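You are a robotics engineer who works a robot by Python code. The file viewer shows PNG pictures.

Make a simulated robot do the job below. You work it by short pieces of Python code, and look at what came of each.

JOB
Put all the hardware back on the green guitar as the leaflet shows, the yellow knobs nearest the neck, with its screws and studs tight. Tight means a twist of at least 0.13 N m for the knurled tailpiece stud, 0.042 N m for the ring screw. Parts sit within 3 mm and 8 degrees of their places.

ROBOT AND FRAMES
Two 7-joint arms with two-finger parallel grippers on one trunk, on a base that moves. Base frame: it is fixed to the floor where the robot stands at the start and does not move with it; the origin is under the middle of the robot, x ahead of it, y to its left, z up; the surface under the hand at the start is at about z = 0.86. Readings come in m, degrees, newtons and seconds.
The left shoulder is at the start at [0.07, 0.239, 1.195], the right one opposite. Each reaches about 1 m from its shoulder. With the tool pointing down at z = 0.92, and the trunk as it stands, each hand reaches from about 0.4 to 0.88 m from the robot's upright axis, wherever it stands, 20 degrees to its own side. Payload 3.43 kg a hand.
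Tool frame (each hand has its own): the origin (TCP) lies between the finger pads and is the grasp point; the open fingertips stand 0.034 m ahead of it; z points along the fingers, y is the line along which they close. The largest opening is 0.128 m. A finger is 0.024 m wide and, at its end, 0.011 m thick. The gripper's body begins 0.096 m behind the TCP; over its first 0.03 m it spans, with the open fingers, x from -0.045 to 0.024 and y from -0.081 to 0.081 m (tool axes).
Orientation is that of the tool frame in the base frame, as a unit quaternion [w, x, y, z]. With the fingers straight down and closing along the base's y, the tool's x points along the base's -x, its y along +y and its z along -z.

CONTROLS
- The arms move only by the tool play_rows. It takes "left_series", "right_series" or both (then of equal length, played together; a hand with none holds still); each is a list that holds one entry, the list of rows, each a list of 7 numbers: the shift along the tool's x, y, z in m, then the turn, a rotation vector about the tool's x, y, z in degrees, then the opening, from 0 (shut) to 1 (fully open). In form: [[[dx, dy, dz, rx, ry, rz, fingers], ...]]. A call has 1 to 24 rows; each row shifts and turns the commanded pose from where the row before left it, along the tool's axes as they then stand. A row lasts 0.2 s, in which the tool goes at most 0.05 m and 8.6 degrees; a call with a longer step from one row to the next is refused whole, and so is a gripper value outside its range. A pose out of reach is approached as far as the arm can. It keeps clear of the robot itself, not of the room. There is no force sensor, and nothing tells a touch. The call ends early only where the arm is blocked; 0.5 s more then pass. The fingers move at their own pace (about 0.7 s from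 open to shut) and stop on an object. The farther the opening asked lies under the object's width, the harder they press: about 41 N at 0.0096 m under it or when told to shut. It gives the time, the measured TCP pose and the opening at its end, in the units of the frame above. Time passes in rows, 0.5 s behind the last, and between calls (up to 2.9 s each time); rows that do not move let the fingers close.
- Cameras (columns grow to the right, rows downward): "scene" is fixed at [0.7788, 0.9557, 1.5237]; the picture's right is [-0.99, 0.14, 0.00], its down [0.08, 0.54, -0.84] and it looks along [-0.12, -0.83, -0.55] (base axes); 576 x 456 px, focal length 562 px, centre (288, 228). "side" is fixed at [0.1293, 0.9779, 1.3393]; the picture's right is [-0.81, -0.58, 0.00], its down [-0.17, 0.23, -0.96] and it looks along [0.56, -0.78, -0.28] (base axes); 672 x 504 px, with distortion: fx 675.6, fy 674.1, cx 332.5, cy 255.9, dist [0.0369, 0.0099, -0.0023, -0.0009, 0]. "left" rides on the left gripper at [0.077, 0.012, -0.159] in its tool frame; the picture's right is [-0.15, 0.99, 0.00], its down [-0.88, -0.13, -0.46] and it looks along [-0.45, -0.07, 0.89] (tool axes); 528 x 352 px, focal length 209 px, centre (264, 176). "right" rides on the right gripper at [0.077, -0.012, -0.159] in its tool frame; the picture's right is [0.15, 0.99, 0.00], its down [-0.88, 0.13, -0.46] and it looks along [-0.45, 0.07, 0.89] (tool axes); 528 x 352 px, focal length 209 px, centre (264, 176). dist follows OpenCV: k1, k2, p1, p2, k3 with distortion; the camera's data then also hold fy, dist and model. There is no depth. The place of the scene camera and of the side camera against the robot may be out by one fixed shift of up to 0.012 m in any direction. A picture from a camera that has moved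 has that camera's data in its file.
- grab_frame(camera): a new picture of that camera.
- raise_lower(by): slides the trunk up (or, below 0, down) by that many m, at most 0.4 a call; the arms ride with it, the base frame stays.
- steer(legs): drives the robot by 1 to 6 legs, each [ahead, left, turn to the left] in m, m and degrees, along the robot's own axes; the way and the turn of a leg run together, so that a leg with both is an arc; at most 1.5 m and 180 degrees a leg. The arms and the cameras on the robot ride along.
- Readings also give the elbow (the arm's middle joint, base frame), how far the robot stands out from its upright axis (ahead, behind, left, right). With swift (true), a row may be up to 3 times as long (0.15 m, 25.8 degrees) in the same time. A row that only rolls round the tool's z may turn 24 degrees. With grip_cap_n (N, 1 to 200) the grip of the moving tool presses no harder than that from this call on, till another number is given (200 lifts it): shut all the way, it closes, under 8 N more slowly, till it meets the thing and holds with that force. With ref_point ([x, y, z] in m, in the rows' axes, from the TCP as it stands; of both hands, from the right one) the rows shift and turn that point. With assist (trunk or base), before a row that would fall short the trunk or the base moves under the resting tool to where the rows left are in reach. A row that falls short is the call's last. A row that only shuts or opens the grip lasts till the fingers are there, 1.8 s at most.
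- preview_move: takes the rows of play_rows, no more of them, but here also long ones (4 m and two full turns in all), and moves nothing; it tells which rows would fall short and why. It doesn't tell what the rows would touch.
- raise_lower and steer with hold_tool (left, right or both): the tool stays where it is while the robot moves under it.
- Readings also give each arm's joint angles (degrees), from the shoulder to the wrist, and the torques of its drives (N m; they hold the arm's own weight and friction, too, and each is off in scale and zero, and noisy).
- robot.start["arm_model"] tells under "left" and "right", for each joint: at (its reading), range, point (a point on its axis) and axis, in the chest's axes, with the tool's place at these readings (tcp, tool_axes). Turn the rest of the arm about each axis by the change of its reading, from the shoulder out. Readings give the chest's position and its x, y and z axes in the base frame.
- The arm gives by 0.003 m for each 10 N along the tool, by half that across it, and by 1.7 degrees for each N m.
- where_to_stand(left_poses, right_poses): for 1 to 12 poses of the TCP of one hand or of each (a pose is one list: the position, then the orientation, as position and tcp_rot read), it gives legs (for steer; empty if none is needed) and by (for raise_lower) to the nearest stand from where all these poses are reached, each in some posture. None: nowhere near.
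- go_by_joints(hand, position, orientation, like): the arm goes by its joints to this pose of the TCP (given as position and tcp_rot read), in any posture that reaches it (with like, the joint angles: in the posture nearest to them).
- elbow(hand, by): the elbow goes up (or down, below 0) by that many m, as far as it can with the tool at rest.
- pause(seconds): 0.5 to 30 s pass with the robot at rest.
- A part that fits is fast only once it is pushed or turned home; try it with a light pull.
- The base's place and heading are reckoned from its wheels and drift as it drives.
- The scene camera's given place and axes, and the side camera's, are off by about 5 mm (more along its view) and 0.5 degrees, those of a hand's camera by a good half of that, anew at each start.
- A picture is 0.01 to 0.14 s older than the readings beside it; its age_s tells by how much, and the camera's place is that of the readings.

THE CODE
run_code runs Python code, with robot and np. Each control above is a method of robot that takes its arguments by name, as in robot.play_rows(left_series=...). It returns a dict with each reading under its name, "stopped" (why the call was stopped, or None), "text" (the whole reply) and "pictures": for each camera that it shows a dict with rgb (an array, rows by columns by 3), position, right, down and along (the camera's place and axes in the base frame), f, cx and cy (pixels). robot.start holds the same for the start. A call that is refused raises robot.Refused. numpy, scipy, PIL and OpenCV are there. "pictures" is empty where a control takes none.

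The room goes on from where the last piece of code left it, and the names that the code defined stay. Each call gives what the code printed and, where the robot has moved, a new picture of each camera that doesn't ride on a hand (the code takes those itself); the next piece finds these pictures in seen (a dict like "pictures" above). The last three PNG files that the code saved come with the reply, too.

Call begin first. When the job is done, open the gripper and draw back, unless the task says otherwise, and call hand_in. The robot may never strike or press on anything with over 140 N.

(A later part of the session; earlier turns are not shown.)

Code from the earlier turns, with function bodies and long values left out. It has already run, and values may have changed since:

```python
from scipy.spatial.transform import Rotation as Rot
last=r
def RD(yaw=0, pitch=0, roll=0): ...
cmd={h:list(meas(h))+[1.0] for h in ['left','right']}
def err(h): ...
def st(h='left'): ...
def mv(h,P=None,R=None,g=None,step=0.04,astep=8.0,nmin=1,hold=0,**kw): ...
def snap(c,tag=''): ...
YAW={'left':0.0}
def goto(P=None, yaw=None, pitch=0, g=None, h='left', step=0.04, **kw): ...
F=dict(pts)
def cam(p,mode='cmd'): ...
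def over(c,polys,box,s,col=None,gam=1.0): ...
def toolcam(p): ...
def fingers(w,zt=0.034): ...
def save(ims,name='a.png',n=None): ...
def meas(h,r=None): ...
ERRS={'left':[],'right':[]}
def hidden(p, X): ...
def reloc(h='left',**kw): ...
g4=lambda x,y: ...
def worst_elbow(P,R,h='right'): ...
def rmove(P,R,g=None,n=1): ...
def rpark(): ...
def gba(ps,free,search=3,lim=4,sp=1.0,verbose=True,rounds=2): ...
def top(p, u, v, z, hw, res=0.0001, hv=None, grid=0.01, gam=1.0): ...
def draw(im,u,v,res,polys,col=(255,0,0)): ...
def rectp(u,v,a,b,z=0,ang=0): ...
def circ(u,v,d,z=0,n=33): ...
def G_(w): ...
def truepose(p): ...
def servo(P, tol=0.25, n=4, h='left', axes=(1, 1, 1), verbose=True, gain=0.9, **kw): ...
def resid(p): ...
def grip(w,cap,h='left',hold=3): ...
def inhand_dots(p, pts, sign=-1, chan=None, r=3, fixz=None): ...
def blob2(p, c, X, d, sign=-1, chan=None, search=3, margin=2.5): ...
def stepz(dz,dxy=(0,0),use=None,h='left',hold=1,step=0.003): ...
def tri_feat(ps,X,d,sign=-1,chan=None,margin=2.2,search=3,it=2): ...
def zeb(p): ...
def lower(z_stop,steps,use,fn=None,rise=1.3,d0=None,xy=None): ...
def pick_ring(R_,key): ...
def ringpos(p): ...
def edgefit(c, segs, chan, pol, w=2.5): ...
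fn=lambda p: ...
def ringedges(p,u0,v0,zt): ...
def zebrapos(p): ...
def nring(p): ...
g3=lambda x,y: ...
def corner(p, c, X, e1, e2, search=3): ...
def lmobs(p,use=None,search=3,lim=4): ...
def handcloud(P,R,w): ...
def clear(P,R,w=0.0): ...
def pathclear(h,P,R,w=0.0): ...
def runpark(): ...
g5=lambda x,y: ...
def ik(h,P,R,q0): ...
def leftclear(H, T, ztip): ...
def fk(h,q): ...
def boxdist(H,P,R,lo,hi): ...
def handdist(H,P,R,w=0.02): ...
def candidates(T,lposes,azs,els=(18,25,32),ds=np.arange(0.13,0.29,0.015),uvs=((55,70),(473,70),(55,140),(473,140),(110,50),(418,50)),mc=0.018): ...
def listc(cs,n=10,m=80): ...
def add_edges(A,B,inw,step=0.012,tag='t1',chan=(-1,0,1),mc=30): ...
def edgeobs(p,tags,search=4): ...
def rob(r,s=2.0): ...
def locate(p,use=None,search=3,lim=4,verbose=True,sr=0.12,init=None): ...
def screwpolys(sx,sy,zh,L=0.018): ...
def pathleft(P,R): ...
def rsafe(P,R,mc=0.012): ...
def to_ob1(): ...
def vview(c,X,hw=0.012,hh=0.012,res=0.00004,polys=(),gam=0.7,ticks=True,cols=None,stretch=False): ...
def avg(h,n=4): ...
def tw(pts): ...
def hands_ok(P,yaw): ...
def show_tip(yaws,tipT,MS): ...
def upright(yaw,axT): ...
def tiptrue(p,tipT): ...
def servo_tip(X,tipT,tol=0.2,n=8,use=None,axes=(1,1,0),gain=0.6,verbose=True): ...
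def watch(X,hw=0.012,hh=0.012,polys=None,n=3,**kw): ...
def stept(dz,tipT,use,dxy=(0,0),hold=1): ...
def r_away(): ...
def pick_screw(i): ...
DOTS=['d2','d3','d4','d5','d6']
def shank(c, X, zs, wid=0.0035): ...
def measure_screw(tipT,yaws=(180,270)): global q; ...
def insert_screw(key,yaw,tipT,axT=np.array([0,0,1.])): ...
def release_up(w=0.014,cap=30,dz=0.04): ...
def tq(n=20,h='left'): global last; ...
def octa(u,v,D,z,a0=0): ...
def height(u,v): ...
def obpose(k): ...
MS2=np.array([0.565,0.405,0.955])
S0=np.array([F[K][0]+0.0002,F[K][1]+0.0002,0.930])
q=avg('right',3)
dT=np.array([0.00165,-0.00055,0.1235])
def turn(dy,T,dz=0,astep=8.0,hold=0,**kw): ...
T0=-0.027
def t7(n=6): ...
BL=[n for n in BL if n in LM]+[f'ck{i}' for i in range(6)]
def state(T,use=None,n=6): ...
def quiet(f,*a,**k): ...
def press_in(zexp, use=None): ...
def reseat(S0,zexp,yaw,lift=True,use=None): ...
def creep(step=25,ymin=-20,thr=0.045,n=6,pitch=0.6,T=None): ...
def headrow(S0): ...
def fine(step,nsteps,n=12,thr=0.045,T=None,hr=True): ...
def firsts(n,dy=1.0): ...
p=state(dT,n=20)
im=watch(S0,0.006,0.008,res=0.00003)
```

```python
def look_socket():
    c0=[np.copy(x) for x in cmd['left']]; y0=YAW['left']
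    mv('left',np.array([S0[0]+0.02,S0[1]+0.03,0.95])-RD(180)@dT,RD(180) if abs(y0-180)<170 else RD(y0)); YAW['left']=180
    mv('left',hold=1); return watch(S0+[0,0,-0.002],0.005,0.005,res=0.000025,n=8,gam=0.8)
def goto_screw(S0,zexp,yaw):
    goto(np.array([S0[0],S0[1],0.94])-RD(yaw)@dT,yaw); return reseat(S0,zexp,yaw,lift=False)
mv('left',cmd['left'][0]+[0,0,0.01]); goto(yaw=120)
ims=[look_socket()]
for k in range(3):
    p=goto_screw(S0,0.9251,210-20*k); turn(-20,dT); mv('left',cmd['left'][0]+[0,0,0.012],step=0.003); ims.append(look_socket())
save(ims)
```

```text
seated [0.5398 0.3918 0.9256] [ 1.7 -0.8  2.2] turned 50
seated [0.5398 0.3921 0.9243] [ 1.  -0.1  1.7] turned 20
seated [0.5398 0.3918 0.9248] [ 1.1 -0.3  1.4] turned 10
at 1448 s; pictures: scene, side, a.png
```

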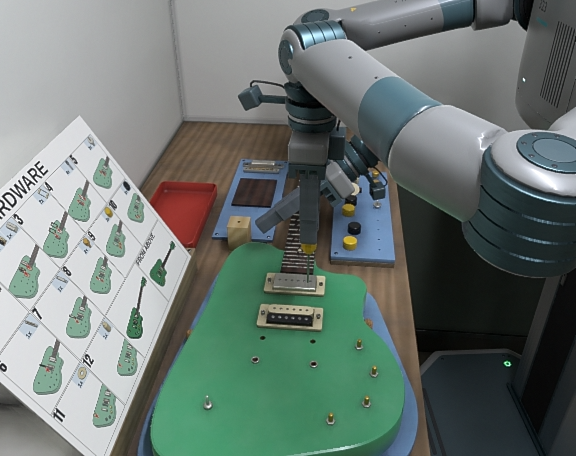

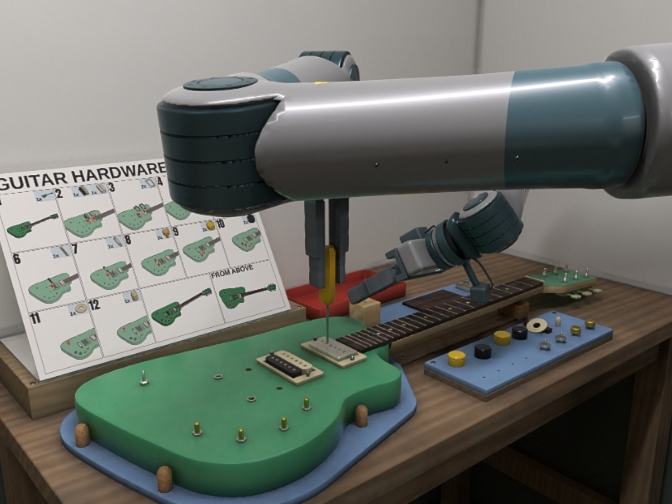

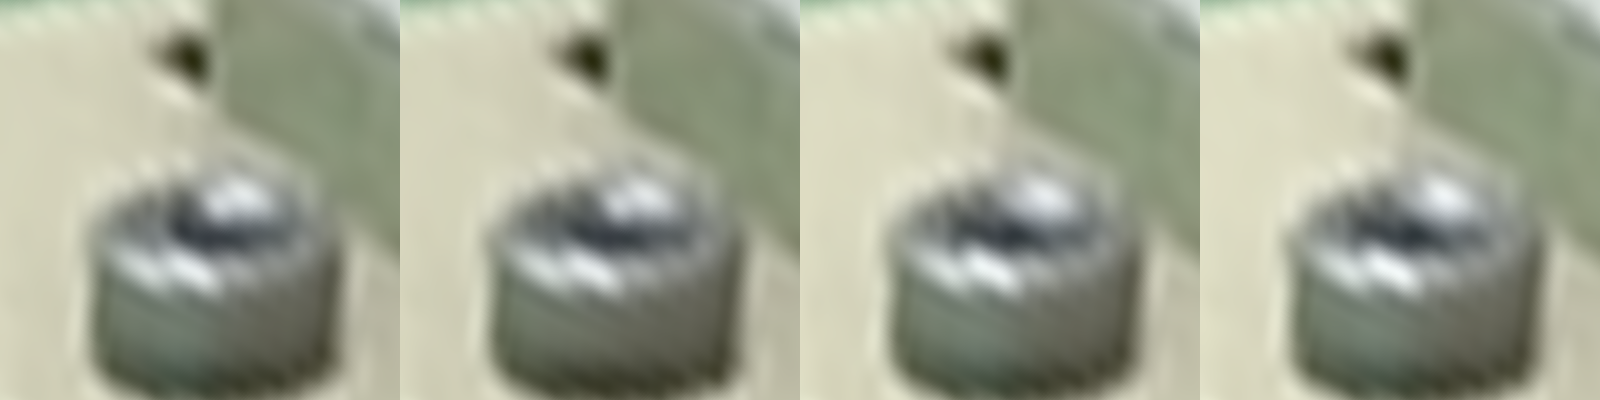

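```python
print(np.array(ERRS['left'])[-12:].round(2)); st()
def syncR(h='left',n=6):
    e=np.array(ERRS[h])[-n:,3:].mean(0) if len(ERRS[h]) else err(h)[1]
    cmd[h][1]=Rot.from_rotvec(e,degrees=True).as_matrix()@cmd[h][1]; ERRS[h].clear(); print('syncR',e.round(2))
syncR()
def caldriver(yaws=(270,180,30,-30)):
    global q
    A=[];B=[];ims=[]; 
    for yaw in yaws:
        Pp=MS2-RD(yaw)@dT
        goto(Pp,yaw); mv('left',hold=1); pl=avg('left',3); locate(pl,use=BL); q2=avg('right',3)
        if not A: locate(q2,use=DOTS,search=4,lim=6,sr=0.2,init=q['dev']); q=q2
        q2['dev']=q['dev']
        if not pl['ok']: continue
        Pl,Rl=truepose(pl); X=Pl+Rl@dT; o,rt=shank(cam(q2),X,[0.002,0.004,0.006,0.008]); A.append(np.r_[(Rl.T@rt)[:2],1]); B.append(o[:,0].mean()); print(yaw,o.mean(0),err('left')[1].round(2))
        ims.append(vview(cam(q2),X+[0,0,0.003],0.005,0.007,0.00004,polys=[[X+[0,0,0.018],X+[0,0,0.004]],[X]])[0])
    s=np.linalg.lstsq(np.array(A),np.array(B),rcond=None)[0]; print('corr',s,np.array(A)@s-B); save(ims); return s
s=caldriver((270,225,180,135,0))
```

```text
[[ 0.84  0.14  0.63 -0.12  0.22 -0.99]
 [ 0.57  0.38 -0.07 -0.12  0.22 -0.99]
 [ 0.57  0.38  0.63 -0.    0.11 -0.99]
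 [ 0.94 -1.07  1.03 -0.12  0.11 -0.99]
 [ 0.65 -1.14  1.73 -0.11 -0.23 -0.99]
 [ 0.87 -1.19  2.53 -0.11 -0.12 -0.99]
 [ 0.74 -1.74  2.13  0.    0.   -0.87]
 [ 0.64 -2.01  2.13 -0.16 -0.2  -0.83]
 [-0.14  0.26  0.63  0.11 -0.03 -1.14]
 [ 1.54 -0.53 -0.67 -0.23 -0.03 -1.44]
 [ 1.73 -0.48 -0.57 -0.11 -0.01 -1.44]]
left P [0.5587 0.4211 1.0729] err mm [ 1.7 -0.5 -0.6] deg [-0.11 -0.01 -1.44] w 0.0227 J [85.2, 47.5, -80.3, 114.7, -90.6, 96.8, 57.2] T [24.07, 2.35, 10.66, -0.6, -0.24, 0.22, -0.03]
syncR [-0.08 -0.06 -1.12]
dev [ 0.85 -0.45  0.11  0.17  0.08  0.16] n 13 0 res 0.09  []
dev [ 0.86  0.63 -4.31  0.38 -0.   -0.49] n 3 0 res 0.08  []
270 [1.3731 3.3173] [0.23 0.11 0.08]
dev [ 1.11 -0.05 -0.26 -0.1  -0.05  0.41] n 15 0 res 0.09  ['ck4']
225 [0.2322 3.1088] [-0.1  -0.06  0.26]
dev [ 1.37 -0.41 -0.36  0.01 -0.18  0.16] n 13 0 res 0.06  ['ck3', 'ck4']
180 [-0.3342  2.9496] [ 0.03 -0.23  0.05]
dev [ 1.19 -0.27  0.44 -0.13  0.01  0.16] n 12 0 res 0.11  ['ck3']
135 [-0.7734  3.0057] [0.   0.   0.07]
dev [ 1.41 -0.25 -0.3   0.1  -0.09  0.26] n 14 0 res 0.11  []
0 [1.2907 2.9571] [ 0.13 -0.1   0.28]
corr [-1.1759  0.2543  0.442 ] [-0.1132  0.1729 -0.1018  0.0131  0.0289]
at 1462 s; pictures: scene, side, a.png
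```

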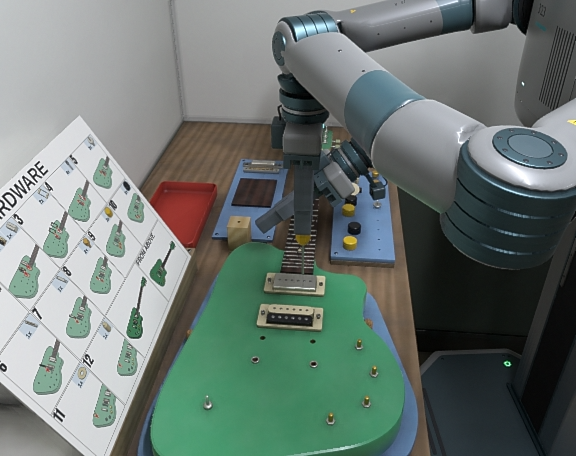

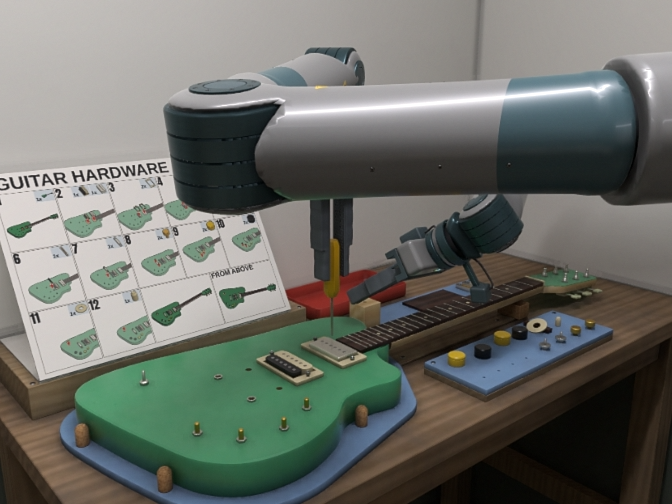

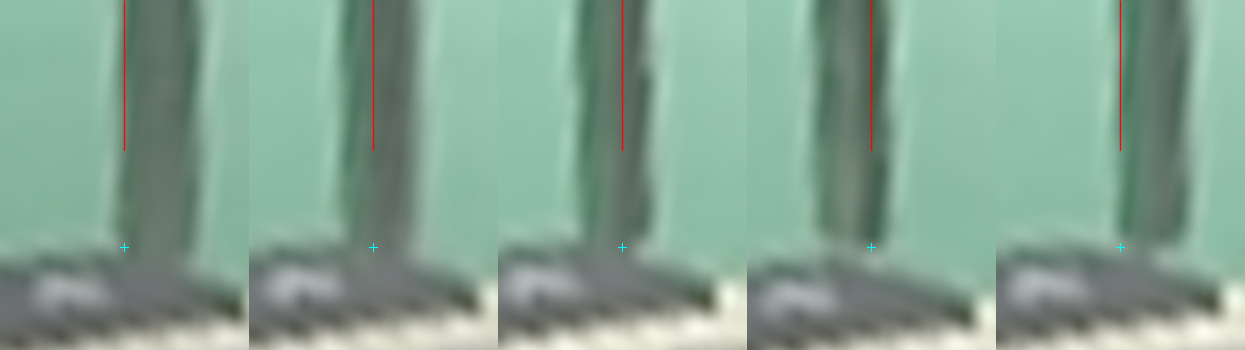

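```python
dT=dT+np.r_[s[:2],0]*1e-3; print(dT)
def screwxy(K): return np.array([F[K][0]+0.0001,F[K][1]+0.0001,0.930])
S1=screwxy('bN')
goto(np.array([0.56,0.45,0.96])-RD(140)@dT,140); goto(S1+[0,0,0.015]-RD(280)@dT,280)
P,R=obpose('bN'); rsafe(P,R)
q=avg('right',3); locate(q,use=['d5','d6','d4']+[f'ck{i}' for i in range(6)],search=4,lim=6,sr=0.2,init=q['dev'])
p=reseat(S1,0.9282,280,lift=False); print(last['left_joint angles'])
LOG=[]
def run(step,ymin=-20,pitch=0.65,win=6,thr=0.055,T=None):
    T=dT if T is None else T; v=[]
    while YAW['left']-step>=ymin-1e-6:
        turn(-step,T,dz=-pitch*step/360,check=False); v.append(last['left_joint torques'][6]-T0+0.03); LOG.append((YAW['left'],v[-1]))
        if (len(v)>=win and np.mean(v[-win:])<-thr) or v[-1]<-0.17: print('HIT at',round(YAW['left']),np.round(v[-12:],2)); return True
    k=len(v)//6*6; print('by6',np.array(v[:k]).reshape(-1,6).mean(1).round(3),'mean',np.mean(v).round(3)); return False
ims=[watch(S1,0.005,0.007,res=0.00003)]
for k in range(3):
    if run(25): break
    p=reseat(S1,0.9277-0.00055*k,280); ims.append(watch(S1,0.005,0.007,res=0.00003))
save(ims)
```

```text
[ 0.0005 -0.0003  0.1235]
Traceback (most recent call last):
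  File "code97", line 7, in <module>
    q=avg('right',3); locate(q,use=['d5','d6','d4']+[f'ck{i}' for i in range(6)],search=4,lim=6,sr=0.2,init=q['dev'])
                                                                                                            ~^^^^^^^
KeyError: 'dev'
at 1472 s; pictures: scene, side
```

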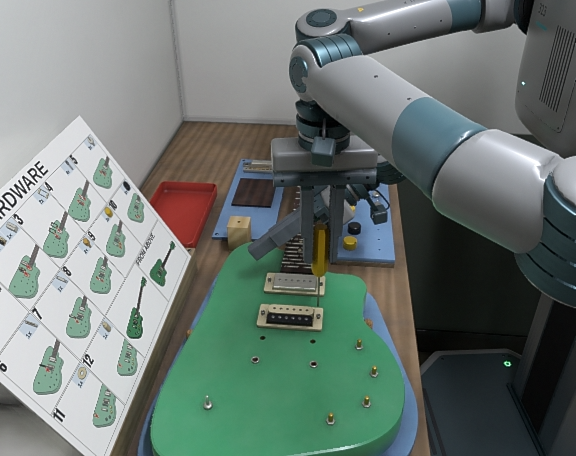

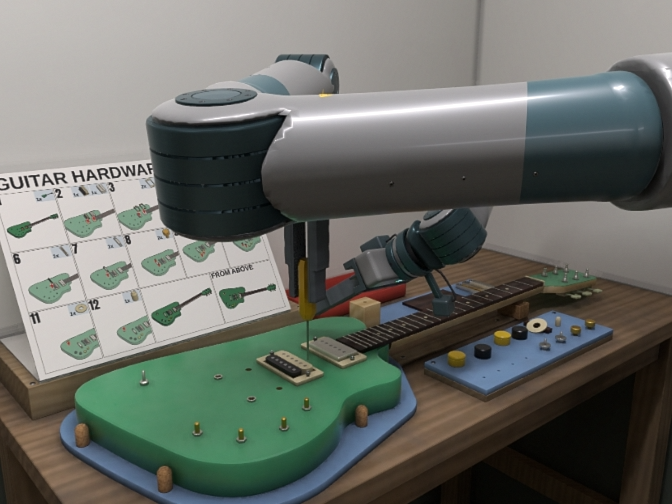

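```python
RLM=['d5','d6','d4']+[f'ck{i}' for i in range(6)]
locate(q,use=RLM,search=4,lim=6,sr=0.2,init=[0.8,0.6,-4.3,0.3,0,-0.4])
LOG=[]
def run(step,ymin=-20,pitch=0.65,win=6,thr=0.055,T=None):
    T=dT if T is None else T; v=[]
    while YAW['left']-step>=ymin-1e-6:
        turn(-step,T,dz=-pitch*step/360,check=False); v.append(last['left_joint torques'][6]-T0+0.03); LOG.append((YAW['left'],v[-1]))
        if (len(v)>=win and np.mean(v[-win:])<-thr) or v[-1]<-0.17: print('HIT at',round(YAW['left']),np.round(v[-12:],2)); return True
    k=len(v)//6*6; print('by6',np.array(v[:k]).reshape(-1,6).mean(1).round(3),'mean',np.mean(v).round(3)); return False
p=reseat(S1,0.9282,280,lift=False); print(last['left_joint angles'])
ims=[watch(S1,0.005,0.007,res=0.00003)]
for k in range(3):
    if run(25): break
    p=reseat(S1,0.9277-0.00055*k,280); ims.append(watch(S1,0.005,0.007,res=0.00003))
save(ims)
```

```text
dev [ 1.06 -0.2  -3.1   0.9   0.02 -0.39] n 7 0 res 0.07  ['d6']
seated [0.5386 0.4719 0.9277] [0.6 0.2 1.2] turned 0
[82.4, 54.4, -79.1, 116.3, -92.1, 96.1, 153.1]
by6 [0.01  0.017] mean 0.014
seated [0.5386 0.4716 0.9269] [ 0.1 -0.3  1.7] turned 0
by6 [-0.008 -0.033] mean -0.021
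seated [0.5387 0.4715 0.9263] [-0.2 -0.3  1.6] turned 0
by6 [-0.018 -0.023] mean -0.02
seated [0.5386 0.4715 0.9261] [-0.3 -0.4  1.2] turned 0
at 1566 s; pictures: scene, side, a.png
```

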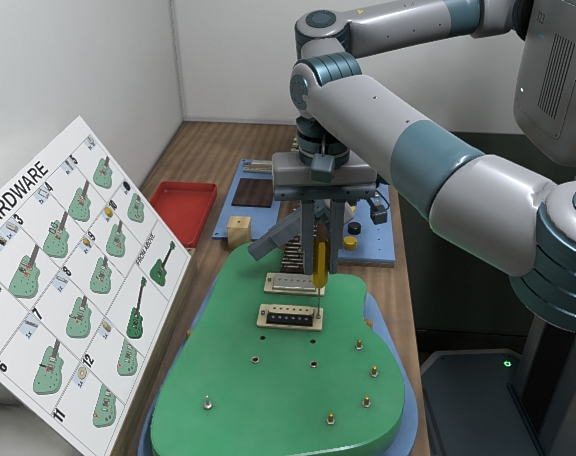

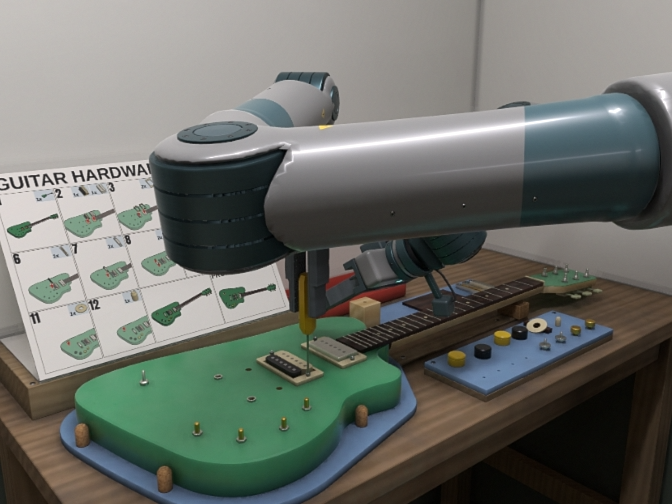

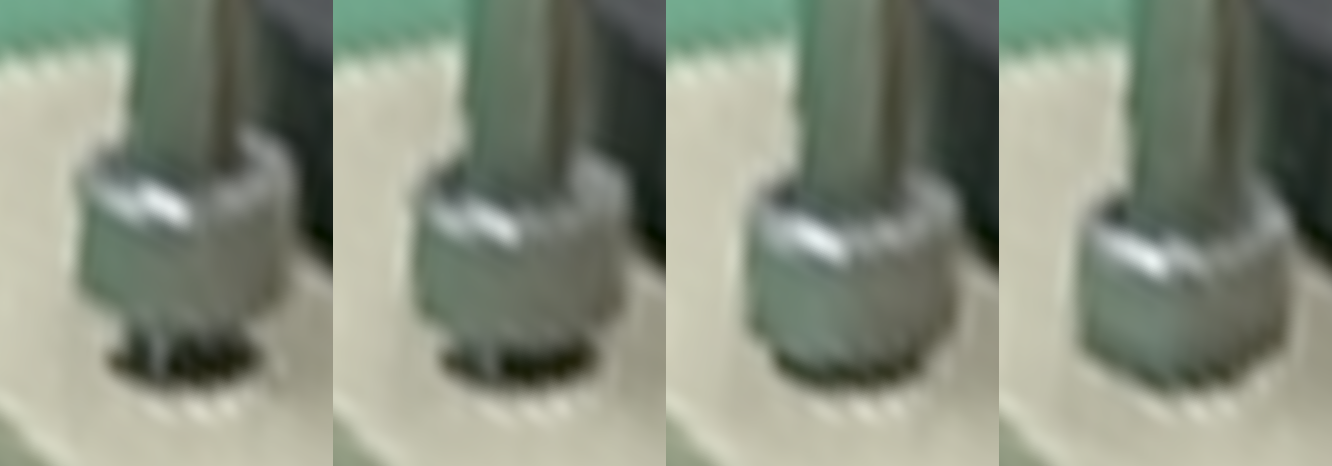

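```python
LOG=[]
def run(step,ymin=-20,pitch=0.68,win=8,thr=0.055,T=None,grp=10):
    T=dT if T is None else T; v=[]; hit=False
    while YAW['left']-step>=ymin-1e-6:
        turn(-step,T,dz=-pitch*step/360,check=False); v.append(last['left_joint torques'][6]-T0+0.032); LOG.append((YAW['left'],v[-1]))
        if (len(v)>=win and np.mean(v[-win:])<-thr) or v[-1]<-0.18: print('HIT at',round(YAW['left']),np.round(v[-12:],2)); hit=True; break
    k=len(v)//grp*grp; print('groups',np.array(v[:k]).reshape(-1,grp).mean(1).round(3),'mean',np.mean(v).round(3)); return hit
hit=run(5); ims=[watch(S1,0.005,0.007,res=0.00003)]
if not hit:
    p=reseat(S1,0.9255,280); hit=run(3); ims.append(watch(S1,0.005,0.007,res=0.00003))
p=state(dT,n=15); save(ims)
```

```text
groups [-0.019  0.002 -0.004 -0.026  0.032  0.033] mean 0.003
seated [0.5386 0.4716 0.9255] [-0.1  0.2  1.7] turned 0
groups [-0.014  0.008 -0.009  0.035  0.012 -0.004  0.052 -0.038  0.025 -0.002] mean 0.006
yaw -20 tip [0.5385 0.4718 0.9249] lag [-0.3  0.4  1.7] rz -0.32 tq 0.013 w 0.0227
at 1696 s; pictures: scene, side, a.png
```

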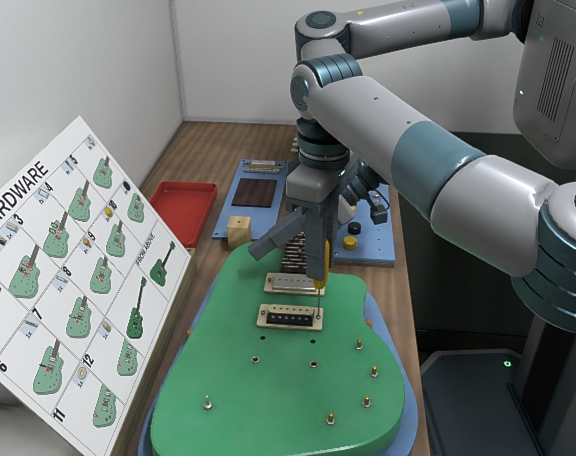

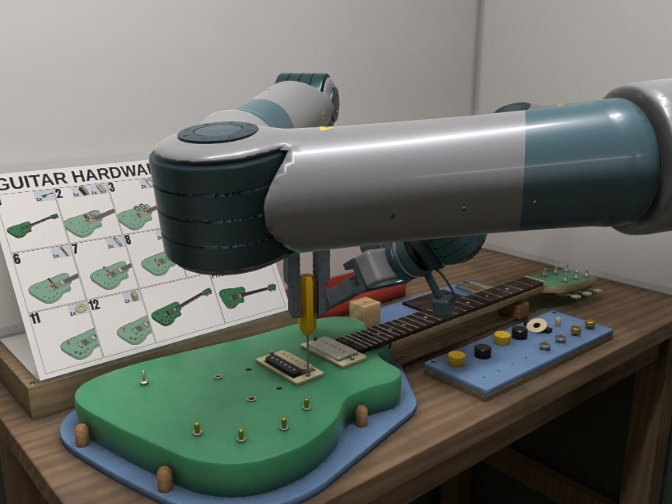

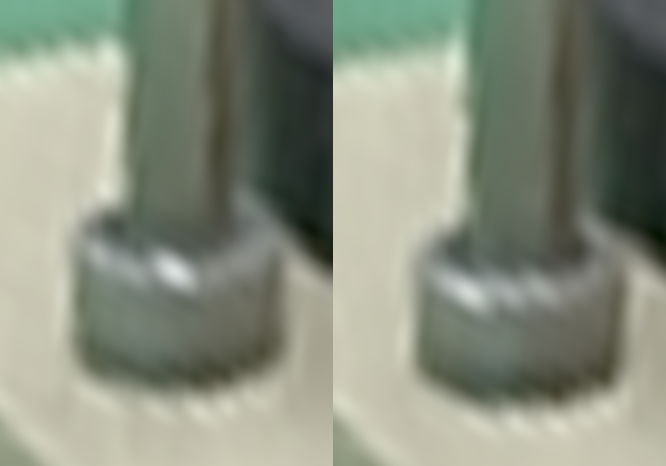

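```python
p=reseat(S1,0.9250,280); ims=[watch(S1,0.005,0.007,res=0.00003)]
hit=run(2,ymin=120,pitch=0.3); ims.append(watch(S1,0.005,0.007,res=0.00003))
p=state(dT,n=15); save(ims)
```

```text
seated [0.5387 0.4718 0.9256] [ 0.  -0.5  2.3] turned 0
groups [ 0.018  0.019  0.035  0.015  0.003  0.009  0.02  -0.   ] mean 0.015
yaw 120 tip [0.5389 0.4714 0.9248] lag [ 0.2 -0.8  1.6] rz -0.51 tq -0.01 w 0.0227
at 1768 s; pictures: scene, side, a.png
```

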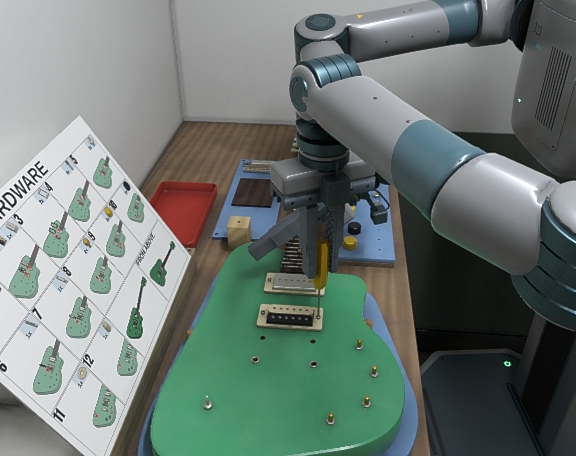

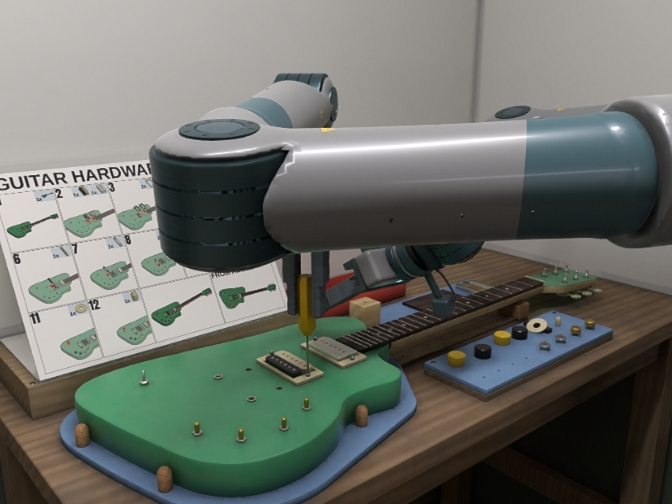

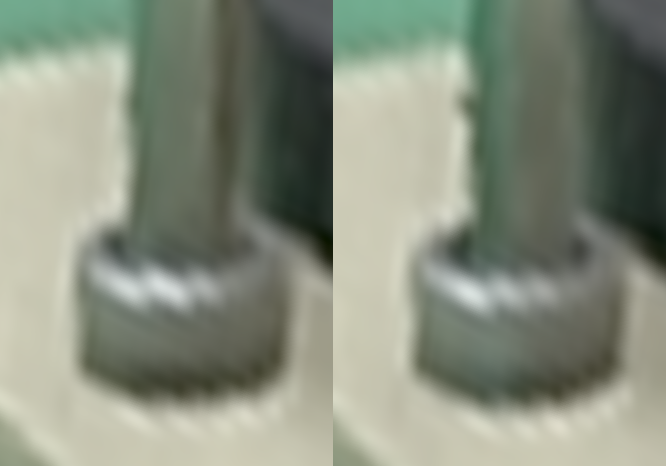

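```python
def firsts(n,dy=1.0,T=None):
    v=[]
    for i in range(n):
        turn(-dy,dT if T is None else T,check=False,tol=0.02); v.append(last['left_joint torques'][6]-T0+0.027)
        if len(v)>=4 and np.mean(v[-4:])<-0.2: break
    v=np.array(v); print('yaw',round(YAW['left']),'mean',v.mean().round(3),'+-',(v.std()/np.sqrt(len(v))).round(3),'by10',v[:len(v)//10*10].reshape(-1,10).mean(1).round(3)); return v
ims=[]
for dz in(-3.4,-3,-3):
    mv('left',cmd['left'][0]+[0,0,dz*1e-3],step=0.001,hold=1,tol=0.02); a=firsts(40); p=state(dT,n=15); print(last['left_joint torques']); ims.append(watch(S1,0.005,0.007,res=0.00003))
    if a.mean()<-0.07: break
save(ims)
```

```text
yaw 80 mean -0.033 +- 0.007 by10 [-0.031 -0.042 -0.034 -0.023]
yaw 80 tip [0.5387 0.4712 0.9245] lag [ 0.1 -1.   4.8] rz -0.23 tq -0.015 w 0.0227
[17.16, 1.32, 6.65, -1.35, -0.19, 0.03, -0.06]
yaw 40 mean -0.044 +- 0.009 by10 [-0.052 -0.058 -0.061 -0.005]
yaw 40 tip [0.5385 0.4712 0.9243] lag [-0.1 -1.   7.5] rz -0.23 tq 0.004 w 0.0228
[15.48, 1.57, 5.21, -1.23, -0.34, -0.27, 0.03]
yaw 0 mean -0.076 +- 0.008 by10 [-0.075 -0.083 -0.081 -0.063]
yaw 0 tip [0.5384 0.4716 0.9241] lag [-0.2 -0.6 10.3] rz -0.14 tq -0.032 w 0.0228
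[12.31, 1.68, 3.05, -1.58, -0.43, -0.26, -0.08]
at 1861 s; pictures: scene, side, a.png
```

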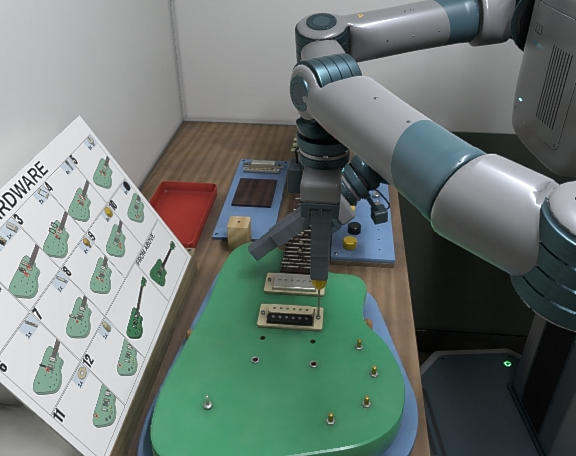

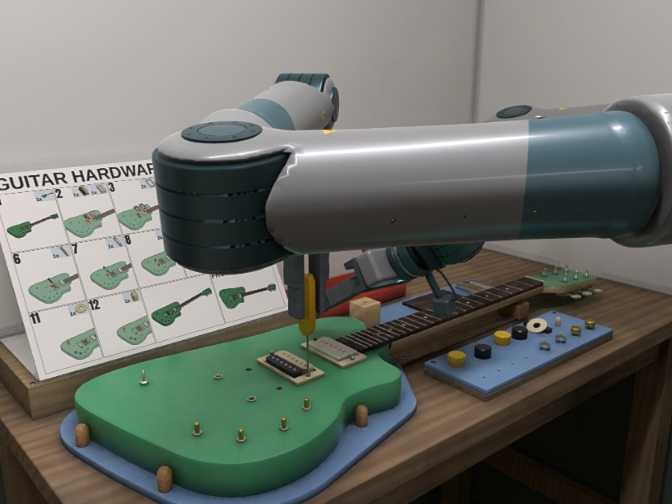

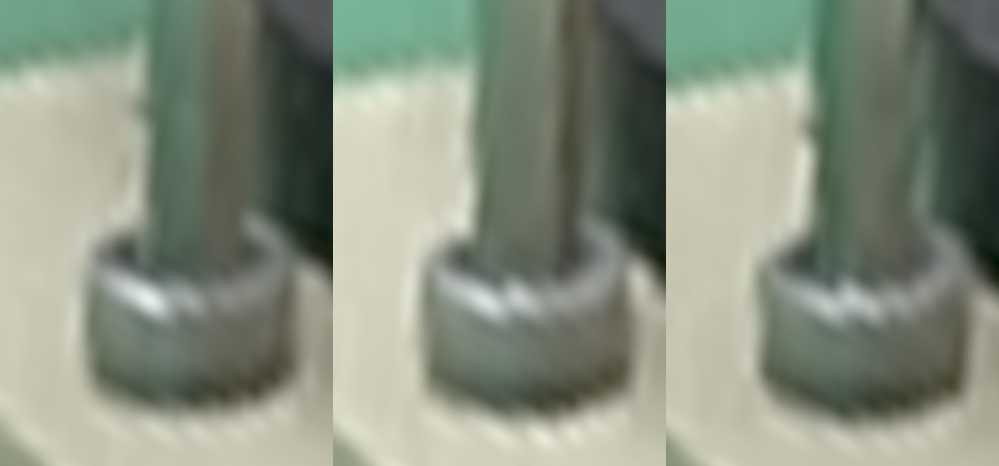

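```python
def setlag(target,use=None):
    p=snap('left'); locate(p,use=use or BL,verbose=False,init=state.d); state.d=p['dev'].copy(); lag=(tiptrue(p,dT)-cmd['left'][0]-cmd['left'][1]@dT)*1000
    mv('left',cmd['left'][0]+[0,0,(lag[2]-target)*1e-3],step=0.002,hold=1,tol=0.02); state.d[2]+=target-lag[2]; return lag
print(setlag(1.5)); ims=[watch(S1,0.005,0.007,res=0.00003)]
turn(180,dT); p=state(dT,n=2); ims.append(watch(S1,0.005,0.007,res=0.00003))
print(setlag(11.5))
v=[]
for i in range(30):
    turn(1.5,dT,check=False,tol=0.02); v.append(last['left_joint torques'][6]-T0-0.027)
print(np.array(v).reshape(-1,5).mean(1).round(3))
print(setlag(1.5)); turn(60,dT); p=state(dT,n=2); ims.append(watch(S1,0.005,0.007,res=0.00003))
save(ims)
```

```text
[-0.2198 -0.4364 10.4127]
yaw 180 tip [0.5385 0.4719 0.9246] lag [-0.1 -0.3  1.9] rz -0.62 tq 0.017 w 0.0228
[-0.1037 -0.3357  1.9141]
[0.03  0.04  0.022 0.026 0.06  0.004]
[ 0.0788 -0.1204 11.4966]
yaw 285 tip [0.5391 0.472  0.9231] lag [ 0.4 -0.2  0.1] rz -0.23 tq -0.113 w 0.0228
at 1890 s; pictures: scene, side, a.png
```

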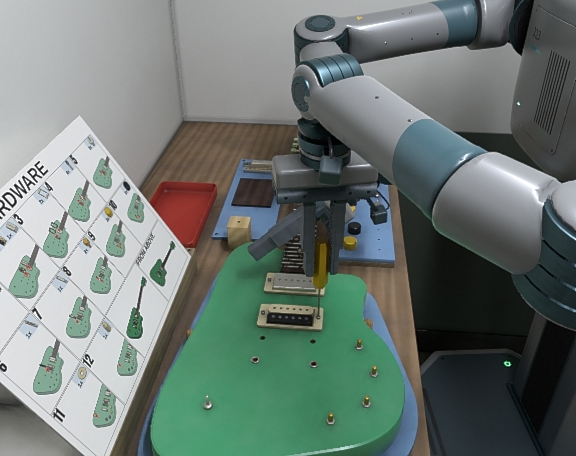

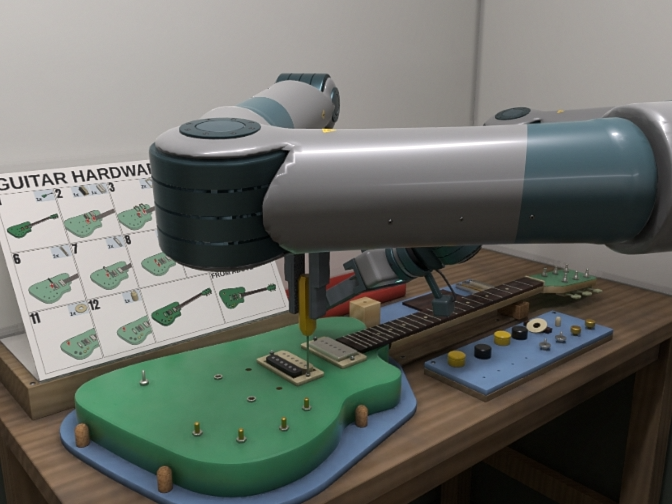

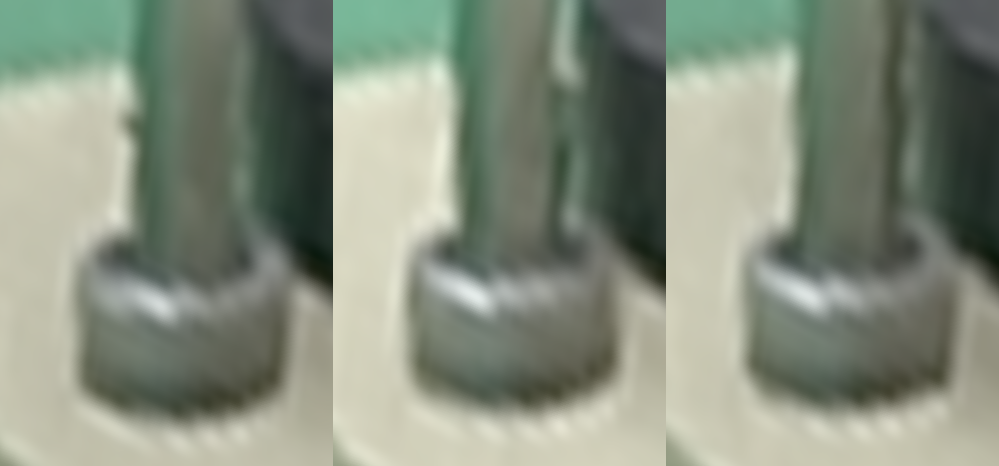

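```python
mv('left',cmd['left'][0]+[0,0,0.009],step=0.003); turn(-295,dT); syncR()
p=reseat(S1,0.9248,-10,lift=False); ims=[watch(S1,0.005,0.008,res=0.00003)]
print(setlag(11.5)); v=[]
for i in range(58):
    turn(5,dT,check=False,tol=0.02); v.append(last['left_joint torques'][6]-T0-0.027)
    if i==28: ims.append(watch(S1,0.005,0.008,res=0.00003))
print(np.array(v[:56]).reshape(-1,8).mean(1).round(3)); print('rest',t7(20))
print(setlag(1.5)); p=state(dT,n=2); ims.append(watch(S1,0.005,0.008,res=0.00003))
save(ims)
```

```text
syncR [ 0.01 -0.15 -0.58]
seated [0.5383 0.4718 0.9247] [-0.6 -0.3  1.6] turned 0
[-0.6408 -0.3345  1.6072]
[ 0.022  0.03  -0.012  0.005 -0.005 -0.005  0.018]
rest 0.0215
[ 0.2918 -0.0913  9.2591]
yaw 280 tip [0.5393 0.472  0.9223] lag [ 0.3 -0.1  1.4] rz 0.06 tq 0.027 w 0.0228
at 1960 s; pictures: scene, side, a.png
```

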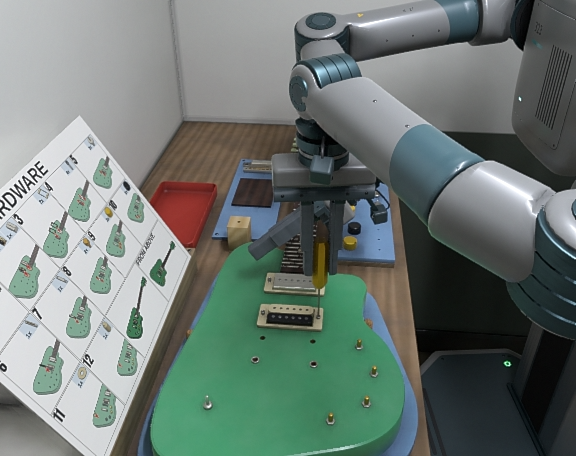

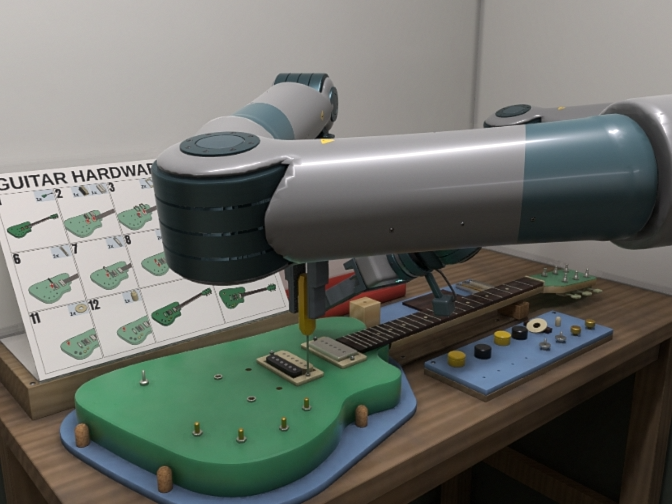

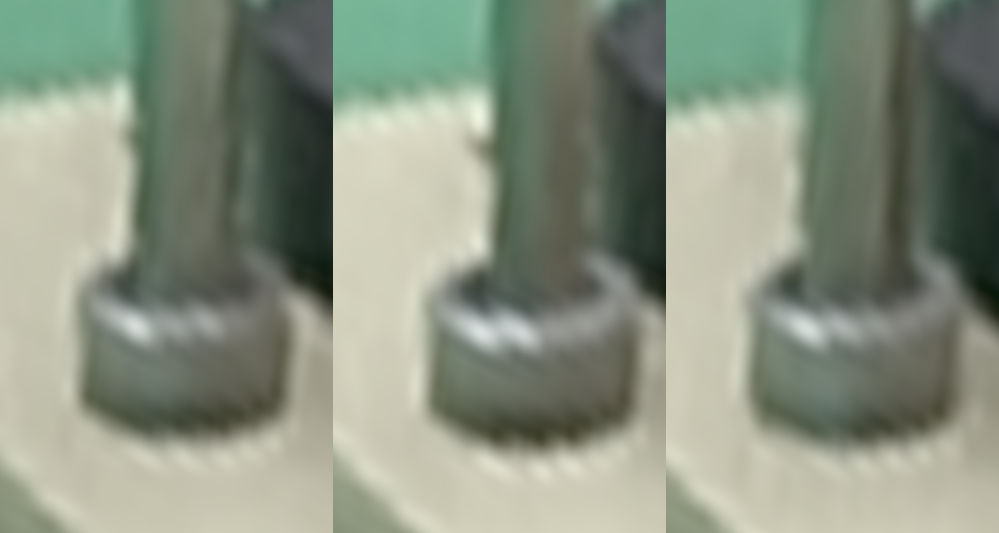

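```python
mv('left',cmd['left'][0]+[0,0,0.012],step=0.003); syncR()
MS2=np.array([0.570,0.490,0.950]); DOTS_=DOTS; DOTS=RLM
dT[2]=0.1211
s=caldriver((270,225,180,135,0)); dT=dT+np.r_[s[:2],0]*1e-3; print(dT)
def probe(S0,yaw,zexp=0.9247):
    goto(np.array([S0[0],S0[1],0.937])-RD(yaw)@dT,yaw); p=reloc(use=BL,verbose=False); X=np.array([S0[0],S0[1],0.9305])
    mv('left',X-cmd['left'][1]@dT,step=0.003,hold=1); quiet(servo_tip,X,dT,use=BL,tol=0.25,verbose=False)
    zs=[]
    for k in range(12):
        p=quiet(stept,-1.0,dT,BL); zs.append((round(p['tip'][2]*1000-900,1),round(p['lag'][2],1)))
        if p['lag'][2]>1.7: break
    print(yaw,yaw%60,p['tip'],[(float(a),float(b)) for a,b in zs[-6:]]); state.d=p['dev'].copy(); return p
for yaw in(250,235,265,220):
    probe(S1,yaw); mv('left',cmd['left'][0]+[0,0,0.012],step=0.003)
```

```text
syncR [0.22 0.2  0.07]
dev [ 0.19  0.19 -1.16 -0.04 -0.    0.28] n 10 0 res 0.21  []
dev [ 1.    0.54 -3.41  0.81 -0.1  -0.42] n 6 0 res 0.12  ['d6']
270 [-0.0094  3.1634] [-0.07 -0.09  0.08]
dev [-0.07 -0.08 -0.2  -0.23  0.07  0.06] n 15 0 res 0.24  ['zk0', 'zk3', 'zk4']
225 [0.2442 3.1694] [-0.06  0.1  -0.1 ]
dev [ 0.17 -0.05 -0.36 -0.07  0.1   0.29] n 16 0 res 0.2  ['zk0', 'zk2', 'zk3', 'zk4']
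180 [0.081  2.9668] [-0.01  0.11  0.16]
dev [ 0.15  0.37  1.05 -0.29  0.16  0.  ] n 14 0 res 0.16  ['pF', 'sF']
135 [-0.0448  3.0492] [-0.3   0.2   0.07]
dev [0.14 0.58 0.37 0.01 0.   0.23] n 12 0 res 0.16  ['zk0', 'zk1', 'zk2']
0 [0.5735 2.9548] [ 0.13 -0.1   0.05]
corr [-0.1857 -0.1355  0.2377] [ 0.2265 -0.1836 -0.0723  0.1363 -0.1068]
[ 0.0003 -0.0004  0.1211]
250 10 [0.5384 0.472  0.9282] [(29.6, 0.1), (29.1, 0.6), (28.1, 0.6), (28.2, 1.7)]
235 55 [0.5385 0.4722 0.9273] [(30.2, 0.7), (28.9, 0.4), (28.7, 1.2), (27.5, 1.0), (27.3, 1.8)]
265 25 [0.5387 0.4719 0.927 ] [(28.7, -0.8), (27.4, -1.1), (27.2, -0.3), (27.1, 0.6), (26.9, 1.4), (27.0, 2.5)]
220 40 [0.5384 0.4721 0.9273] [(29.9, 0.4), (28.5, 0.0), (28.2, 0.7), (27.3, 0.8), (27.3, 1.8)]
at 2018 s; pictures: scene, side, a.png
```

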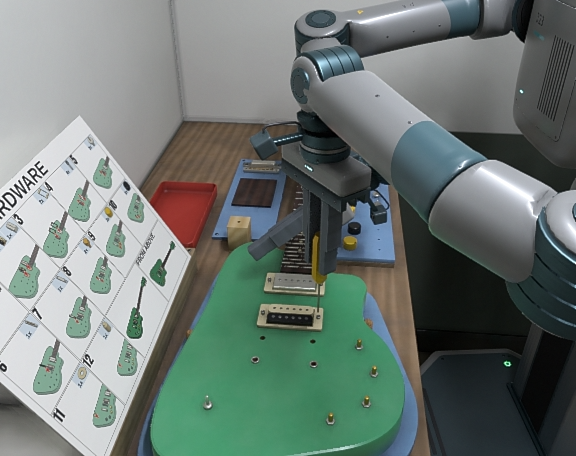

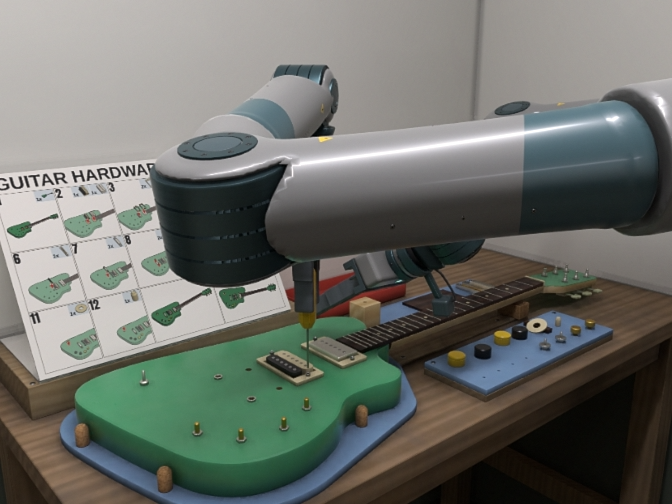

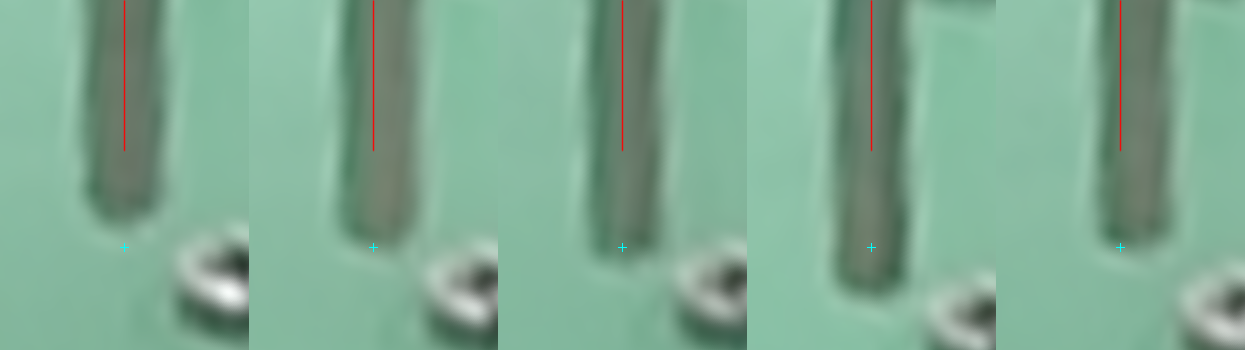

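```python
import inspect
print(S0,S1,MS2,dT,YAW,BL)
X=screwxy('bN'); im=watch(X+[0,0,0.003],0.012,0.014,res=0.00005,n=5); save([im])
```

```text
[0.5386 0.3921 0.93  ] [0.5386 0.4719 0.93  ] [0.57 0.49 0.95] [ 0.0003 -0.0004  0.1211] {'left': 220, 'right': 0} ['pN', 'pF', 'sN', 'sF', 'd6', 'd5', 'd4', 'zk0', 'zk1', 'zk2', 'zk3', 'zk4', 'zk5', 'ck0', 'ck1', 'ck2', 'ck3', 'ck4', 'ck5']
at 2018 s; pictures: a.png
```

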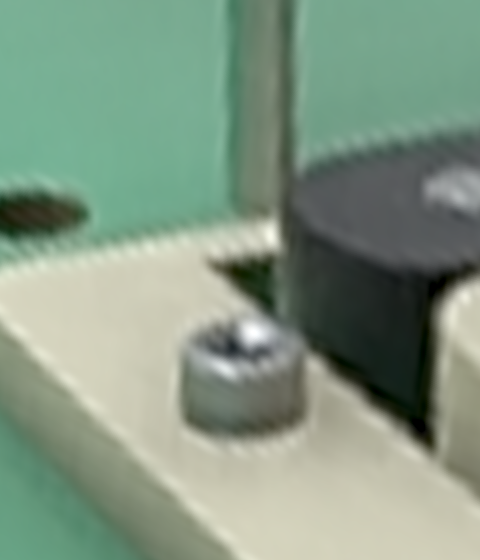

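```python
imA=im.copy()
p=snap('left'); locate(p,use=BL,verbose=False); print(tiptrue(p,dT))
T_=tiptrue(p,dT)
imB=watch(X+[0,0,0.003],0.012,0.014,res=0.00005,n=5,polys=[[T_],circ([0.5385,0.4718,0.9244],0.0031),circ([0.5385,0.4718,0.9279],0.0031)]) if True else None
turn(280-YAW['left'],dT)
p=reseat(S1,0.9250,280,lift=False)
imC=watch(X+[0,0,0.003],0.012,0.014,res=0.00005,n=5)
save([imB,imC])
```

```text
[0.5392 0.4715 0.9368]
Traceback (most recent call last):
  File "code107", line 4, in <module>
    imB=watch(X+[0,0,0.003],0.012,0.014,res=0.00005,n=5,polys=[[T_],circ([0.5385,0.4718,0.9244],0.0031),circ([0.5385,0.4718,0.9279],0.0031)]) if True else None
                                                                    ~~~~^^^^^^^^^^^^^^^^^^^^^^^^^^^^^^^
TypeError: circ() missing 1 required positional argument: 'd'
at 2018 s; pictures: none, as the robot has not moved
```

```python
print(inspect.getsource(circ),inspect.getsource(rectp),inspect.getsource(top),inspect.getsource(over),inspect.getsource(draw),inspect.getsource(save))
imB=watch(X+[0,0,0.003],0.012,0.014,res=0.00005,n=5,polys=[[T_],circ([0.5385,0.4718],0.9244,0.0062),circ([0.5385,0.4718],0.9279,0.0062)])
turn(280-YAW['left'],dT)
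p=reseat(S1,0.9250,280,lift=False)
imC=watch(X+[0,0,0.003],0.012,0.014,res=0.00005,n=5)
save([imB,imC])
```

```text
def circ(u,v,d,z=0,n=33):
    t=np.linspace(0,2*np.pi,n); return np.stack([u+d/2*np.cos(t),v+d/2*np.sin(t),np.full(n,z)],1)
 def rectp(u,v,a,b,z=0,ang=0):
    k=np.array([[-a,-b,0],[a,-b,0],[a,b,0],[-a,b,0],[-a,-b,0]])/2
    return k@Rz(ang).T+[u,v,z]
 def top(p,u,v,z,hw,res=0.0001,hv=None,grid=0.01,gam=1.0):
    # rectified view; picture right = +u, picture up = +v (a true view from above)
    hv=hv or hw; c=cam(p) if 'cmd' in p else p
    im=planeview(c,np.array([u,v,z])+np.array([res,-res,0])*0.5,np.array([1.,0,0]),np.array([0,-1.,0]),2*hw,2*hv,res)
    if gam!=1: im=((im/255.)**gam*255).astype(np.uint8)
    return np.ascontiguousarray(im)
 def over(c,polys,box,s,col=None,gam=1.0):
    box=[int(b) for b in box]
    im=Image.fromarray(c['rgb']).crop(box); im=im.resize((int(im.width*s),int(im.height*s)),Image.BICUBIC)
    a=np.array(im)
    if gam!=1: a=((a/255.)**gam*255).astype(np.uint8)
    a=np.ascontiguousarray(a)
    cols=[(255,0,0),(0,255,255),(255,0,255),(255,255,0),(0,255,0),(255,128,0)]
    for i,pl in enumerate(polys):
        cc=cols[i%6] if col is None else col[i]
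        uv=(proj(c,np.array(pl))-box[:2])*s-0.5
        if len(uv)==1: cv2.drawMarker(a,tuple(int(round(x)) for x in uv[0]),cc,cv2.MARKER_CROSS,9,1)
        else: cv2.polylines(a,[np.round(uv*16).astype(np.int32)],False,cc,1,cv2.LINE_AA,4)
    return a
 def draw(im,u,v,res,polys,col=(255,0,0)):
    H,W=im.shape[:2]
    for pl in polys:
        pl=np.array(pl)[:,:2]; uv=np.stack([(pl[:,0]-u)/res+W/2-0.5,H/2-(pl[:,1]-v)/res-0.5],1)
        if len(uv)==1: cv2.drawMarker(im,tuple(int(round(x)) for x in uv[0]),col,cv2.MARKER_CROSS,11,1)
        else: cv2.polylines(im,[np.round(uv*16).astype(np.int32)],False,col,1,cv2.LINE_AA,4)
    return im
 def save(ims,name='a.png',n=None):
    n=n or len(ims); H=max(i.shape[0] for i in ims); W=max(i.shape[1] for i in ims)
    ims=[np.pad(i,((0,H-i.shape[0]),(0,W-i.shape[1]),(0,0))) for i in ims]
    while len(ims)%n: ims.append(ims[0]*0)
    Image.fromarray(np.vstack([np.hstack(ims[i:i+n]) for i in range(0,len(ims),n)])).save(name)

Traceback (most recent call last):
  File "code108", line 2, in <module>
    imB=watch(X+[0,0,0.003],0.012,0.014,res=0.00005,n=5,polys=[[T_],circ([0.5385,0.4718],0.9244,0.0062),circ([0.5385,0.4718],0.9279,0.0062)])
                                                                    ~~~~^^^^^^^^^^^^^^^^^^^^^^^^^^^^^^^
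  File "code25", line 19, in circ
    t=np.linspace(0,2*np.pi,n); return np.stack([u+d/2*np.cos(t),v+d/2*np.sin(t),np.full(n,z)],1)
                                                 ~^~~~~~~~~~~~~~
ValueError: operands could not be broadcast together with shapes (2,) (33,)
at 2018 s; pictures: none, as the robot has not moved
```

```python
imB=watch(X+[0,0,0.003],0.012,0.014,res=0.00005,n=5,polys=[[T_],circ(0.5385,0.4718,0.0062,0.9244),circ(0.5385,0.4718,0.0062,0.9279)])
turn(280-YAW['left'],dT)
p=reseat(S1,0.9250,280,lift=False)
imC=watch(X+[0,0,0.003],0.012,0.014,res=0.00005,n=5)
save([imB,imC])
```

```text
not seated
at 2032 s; pictures: scene, side, a.png
```

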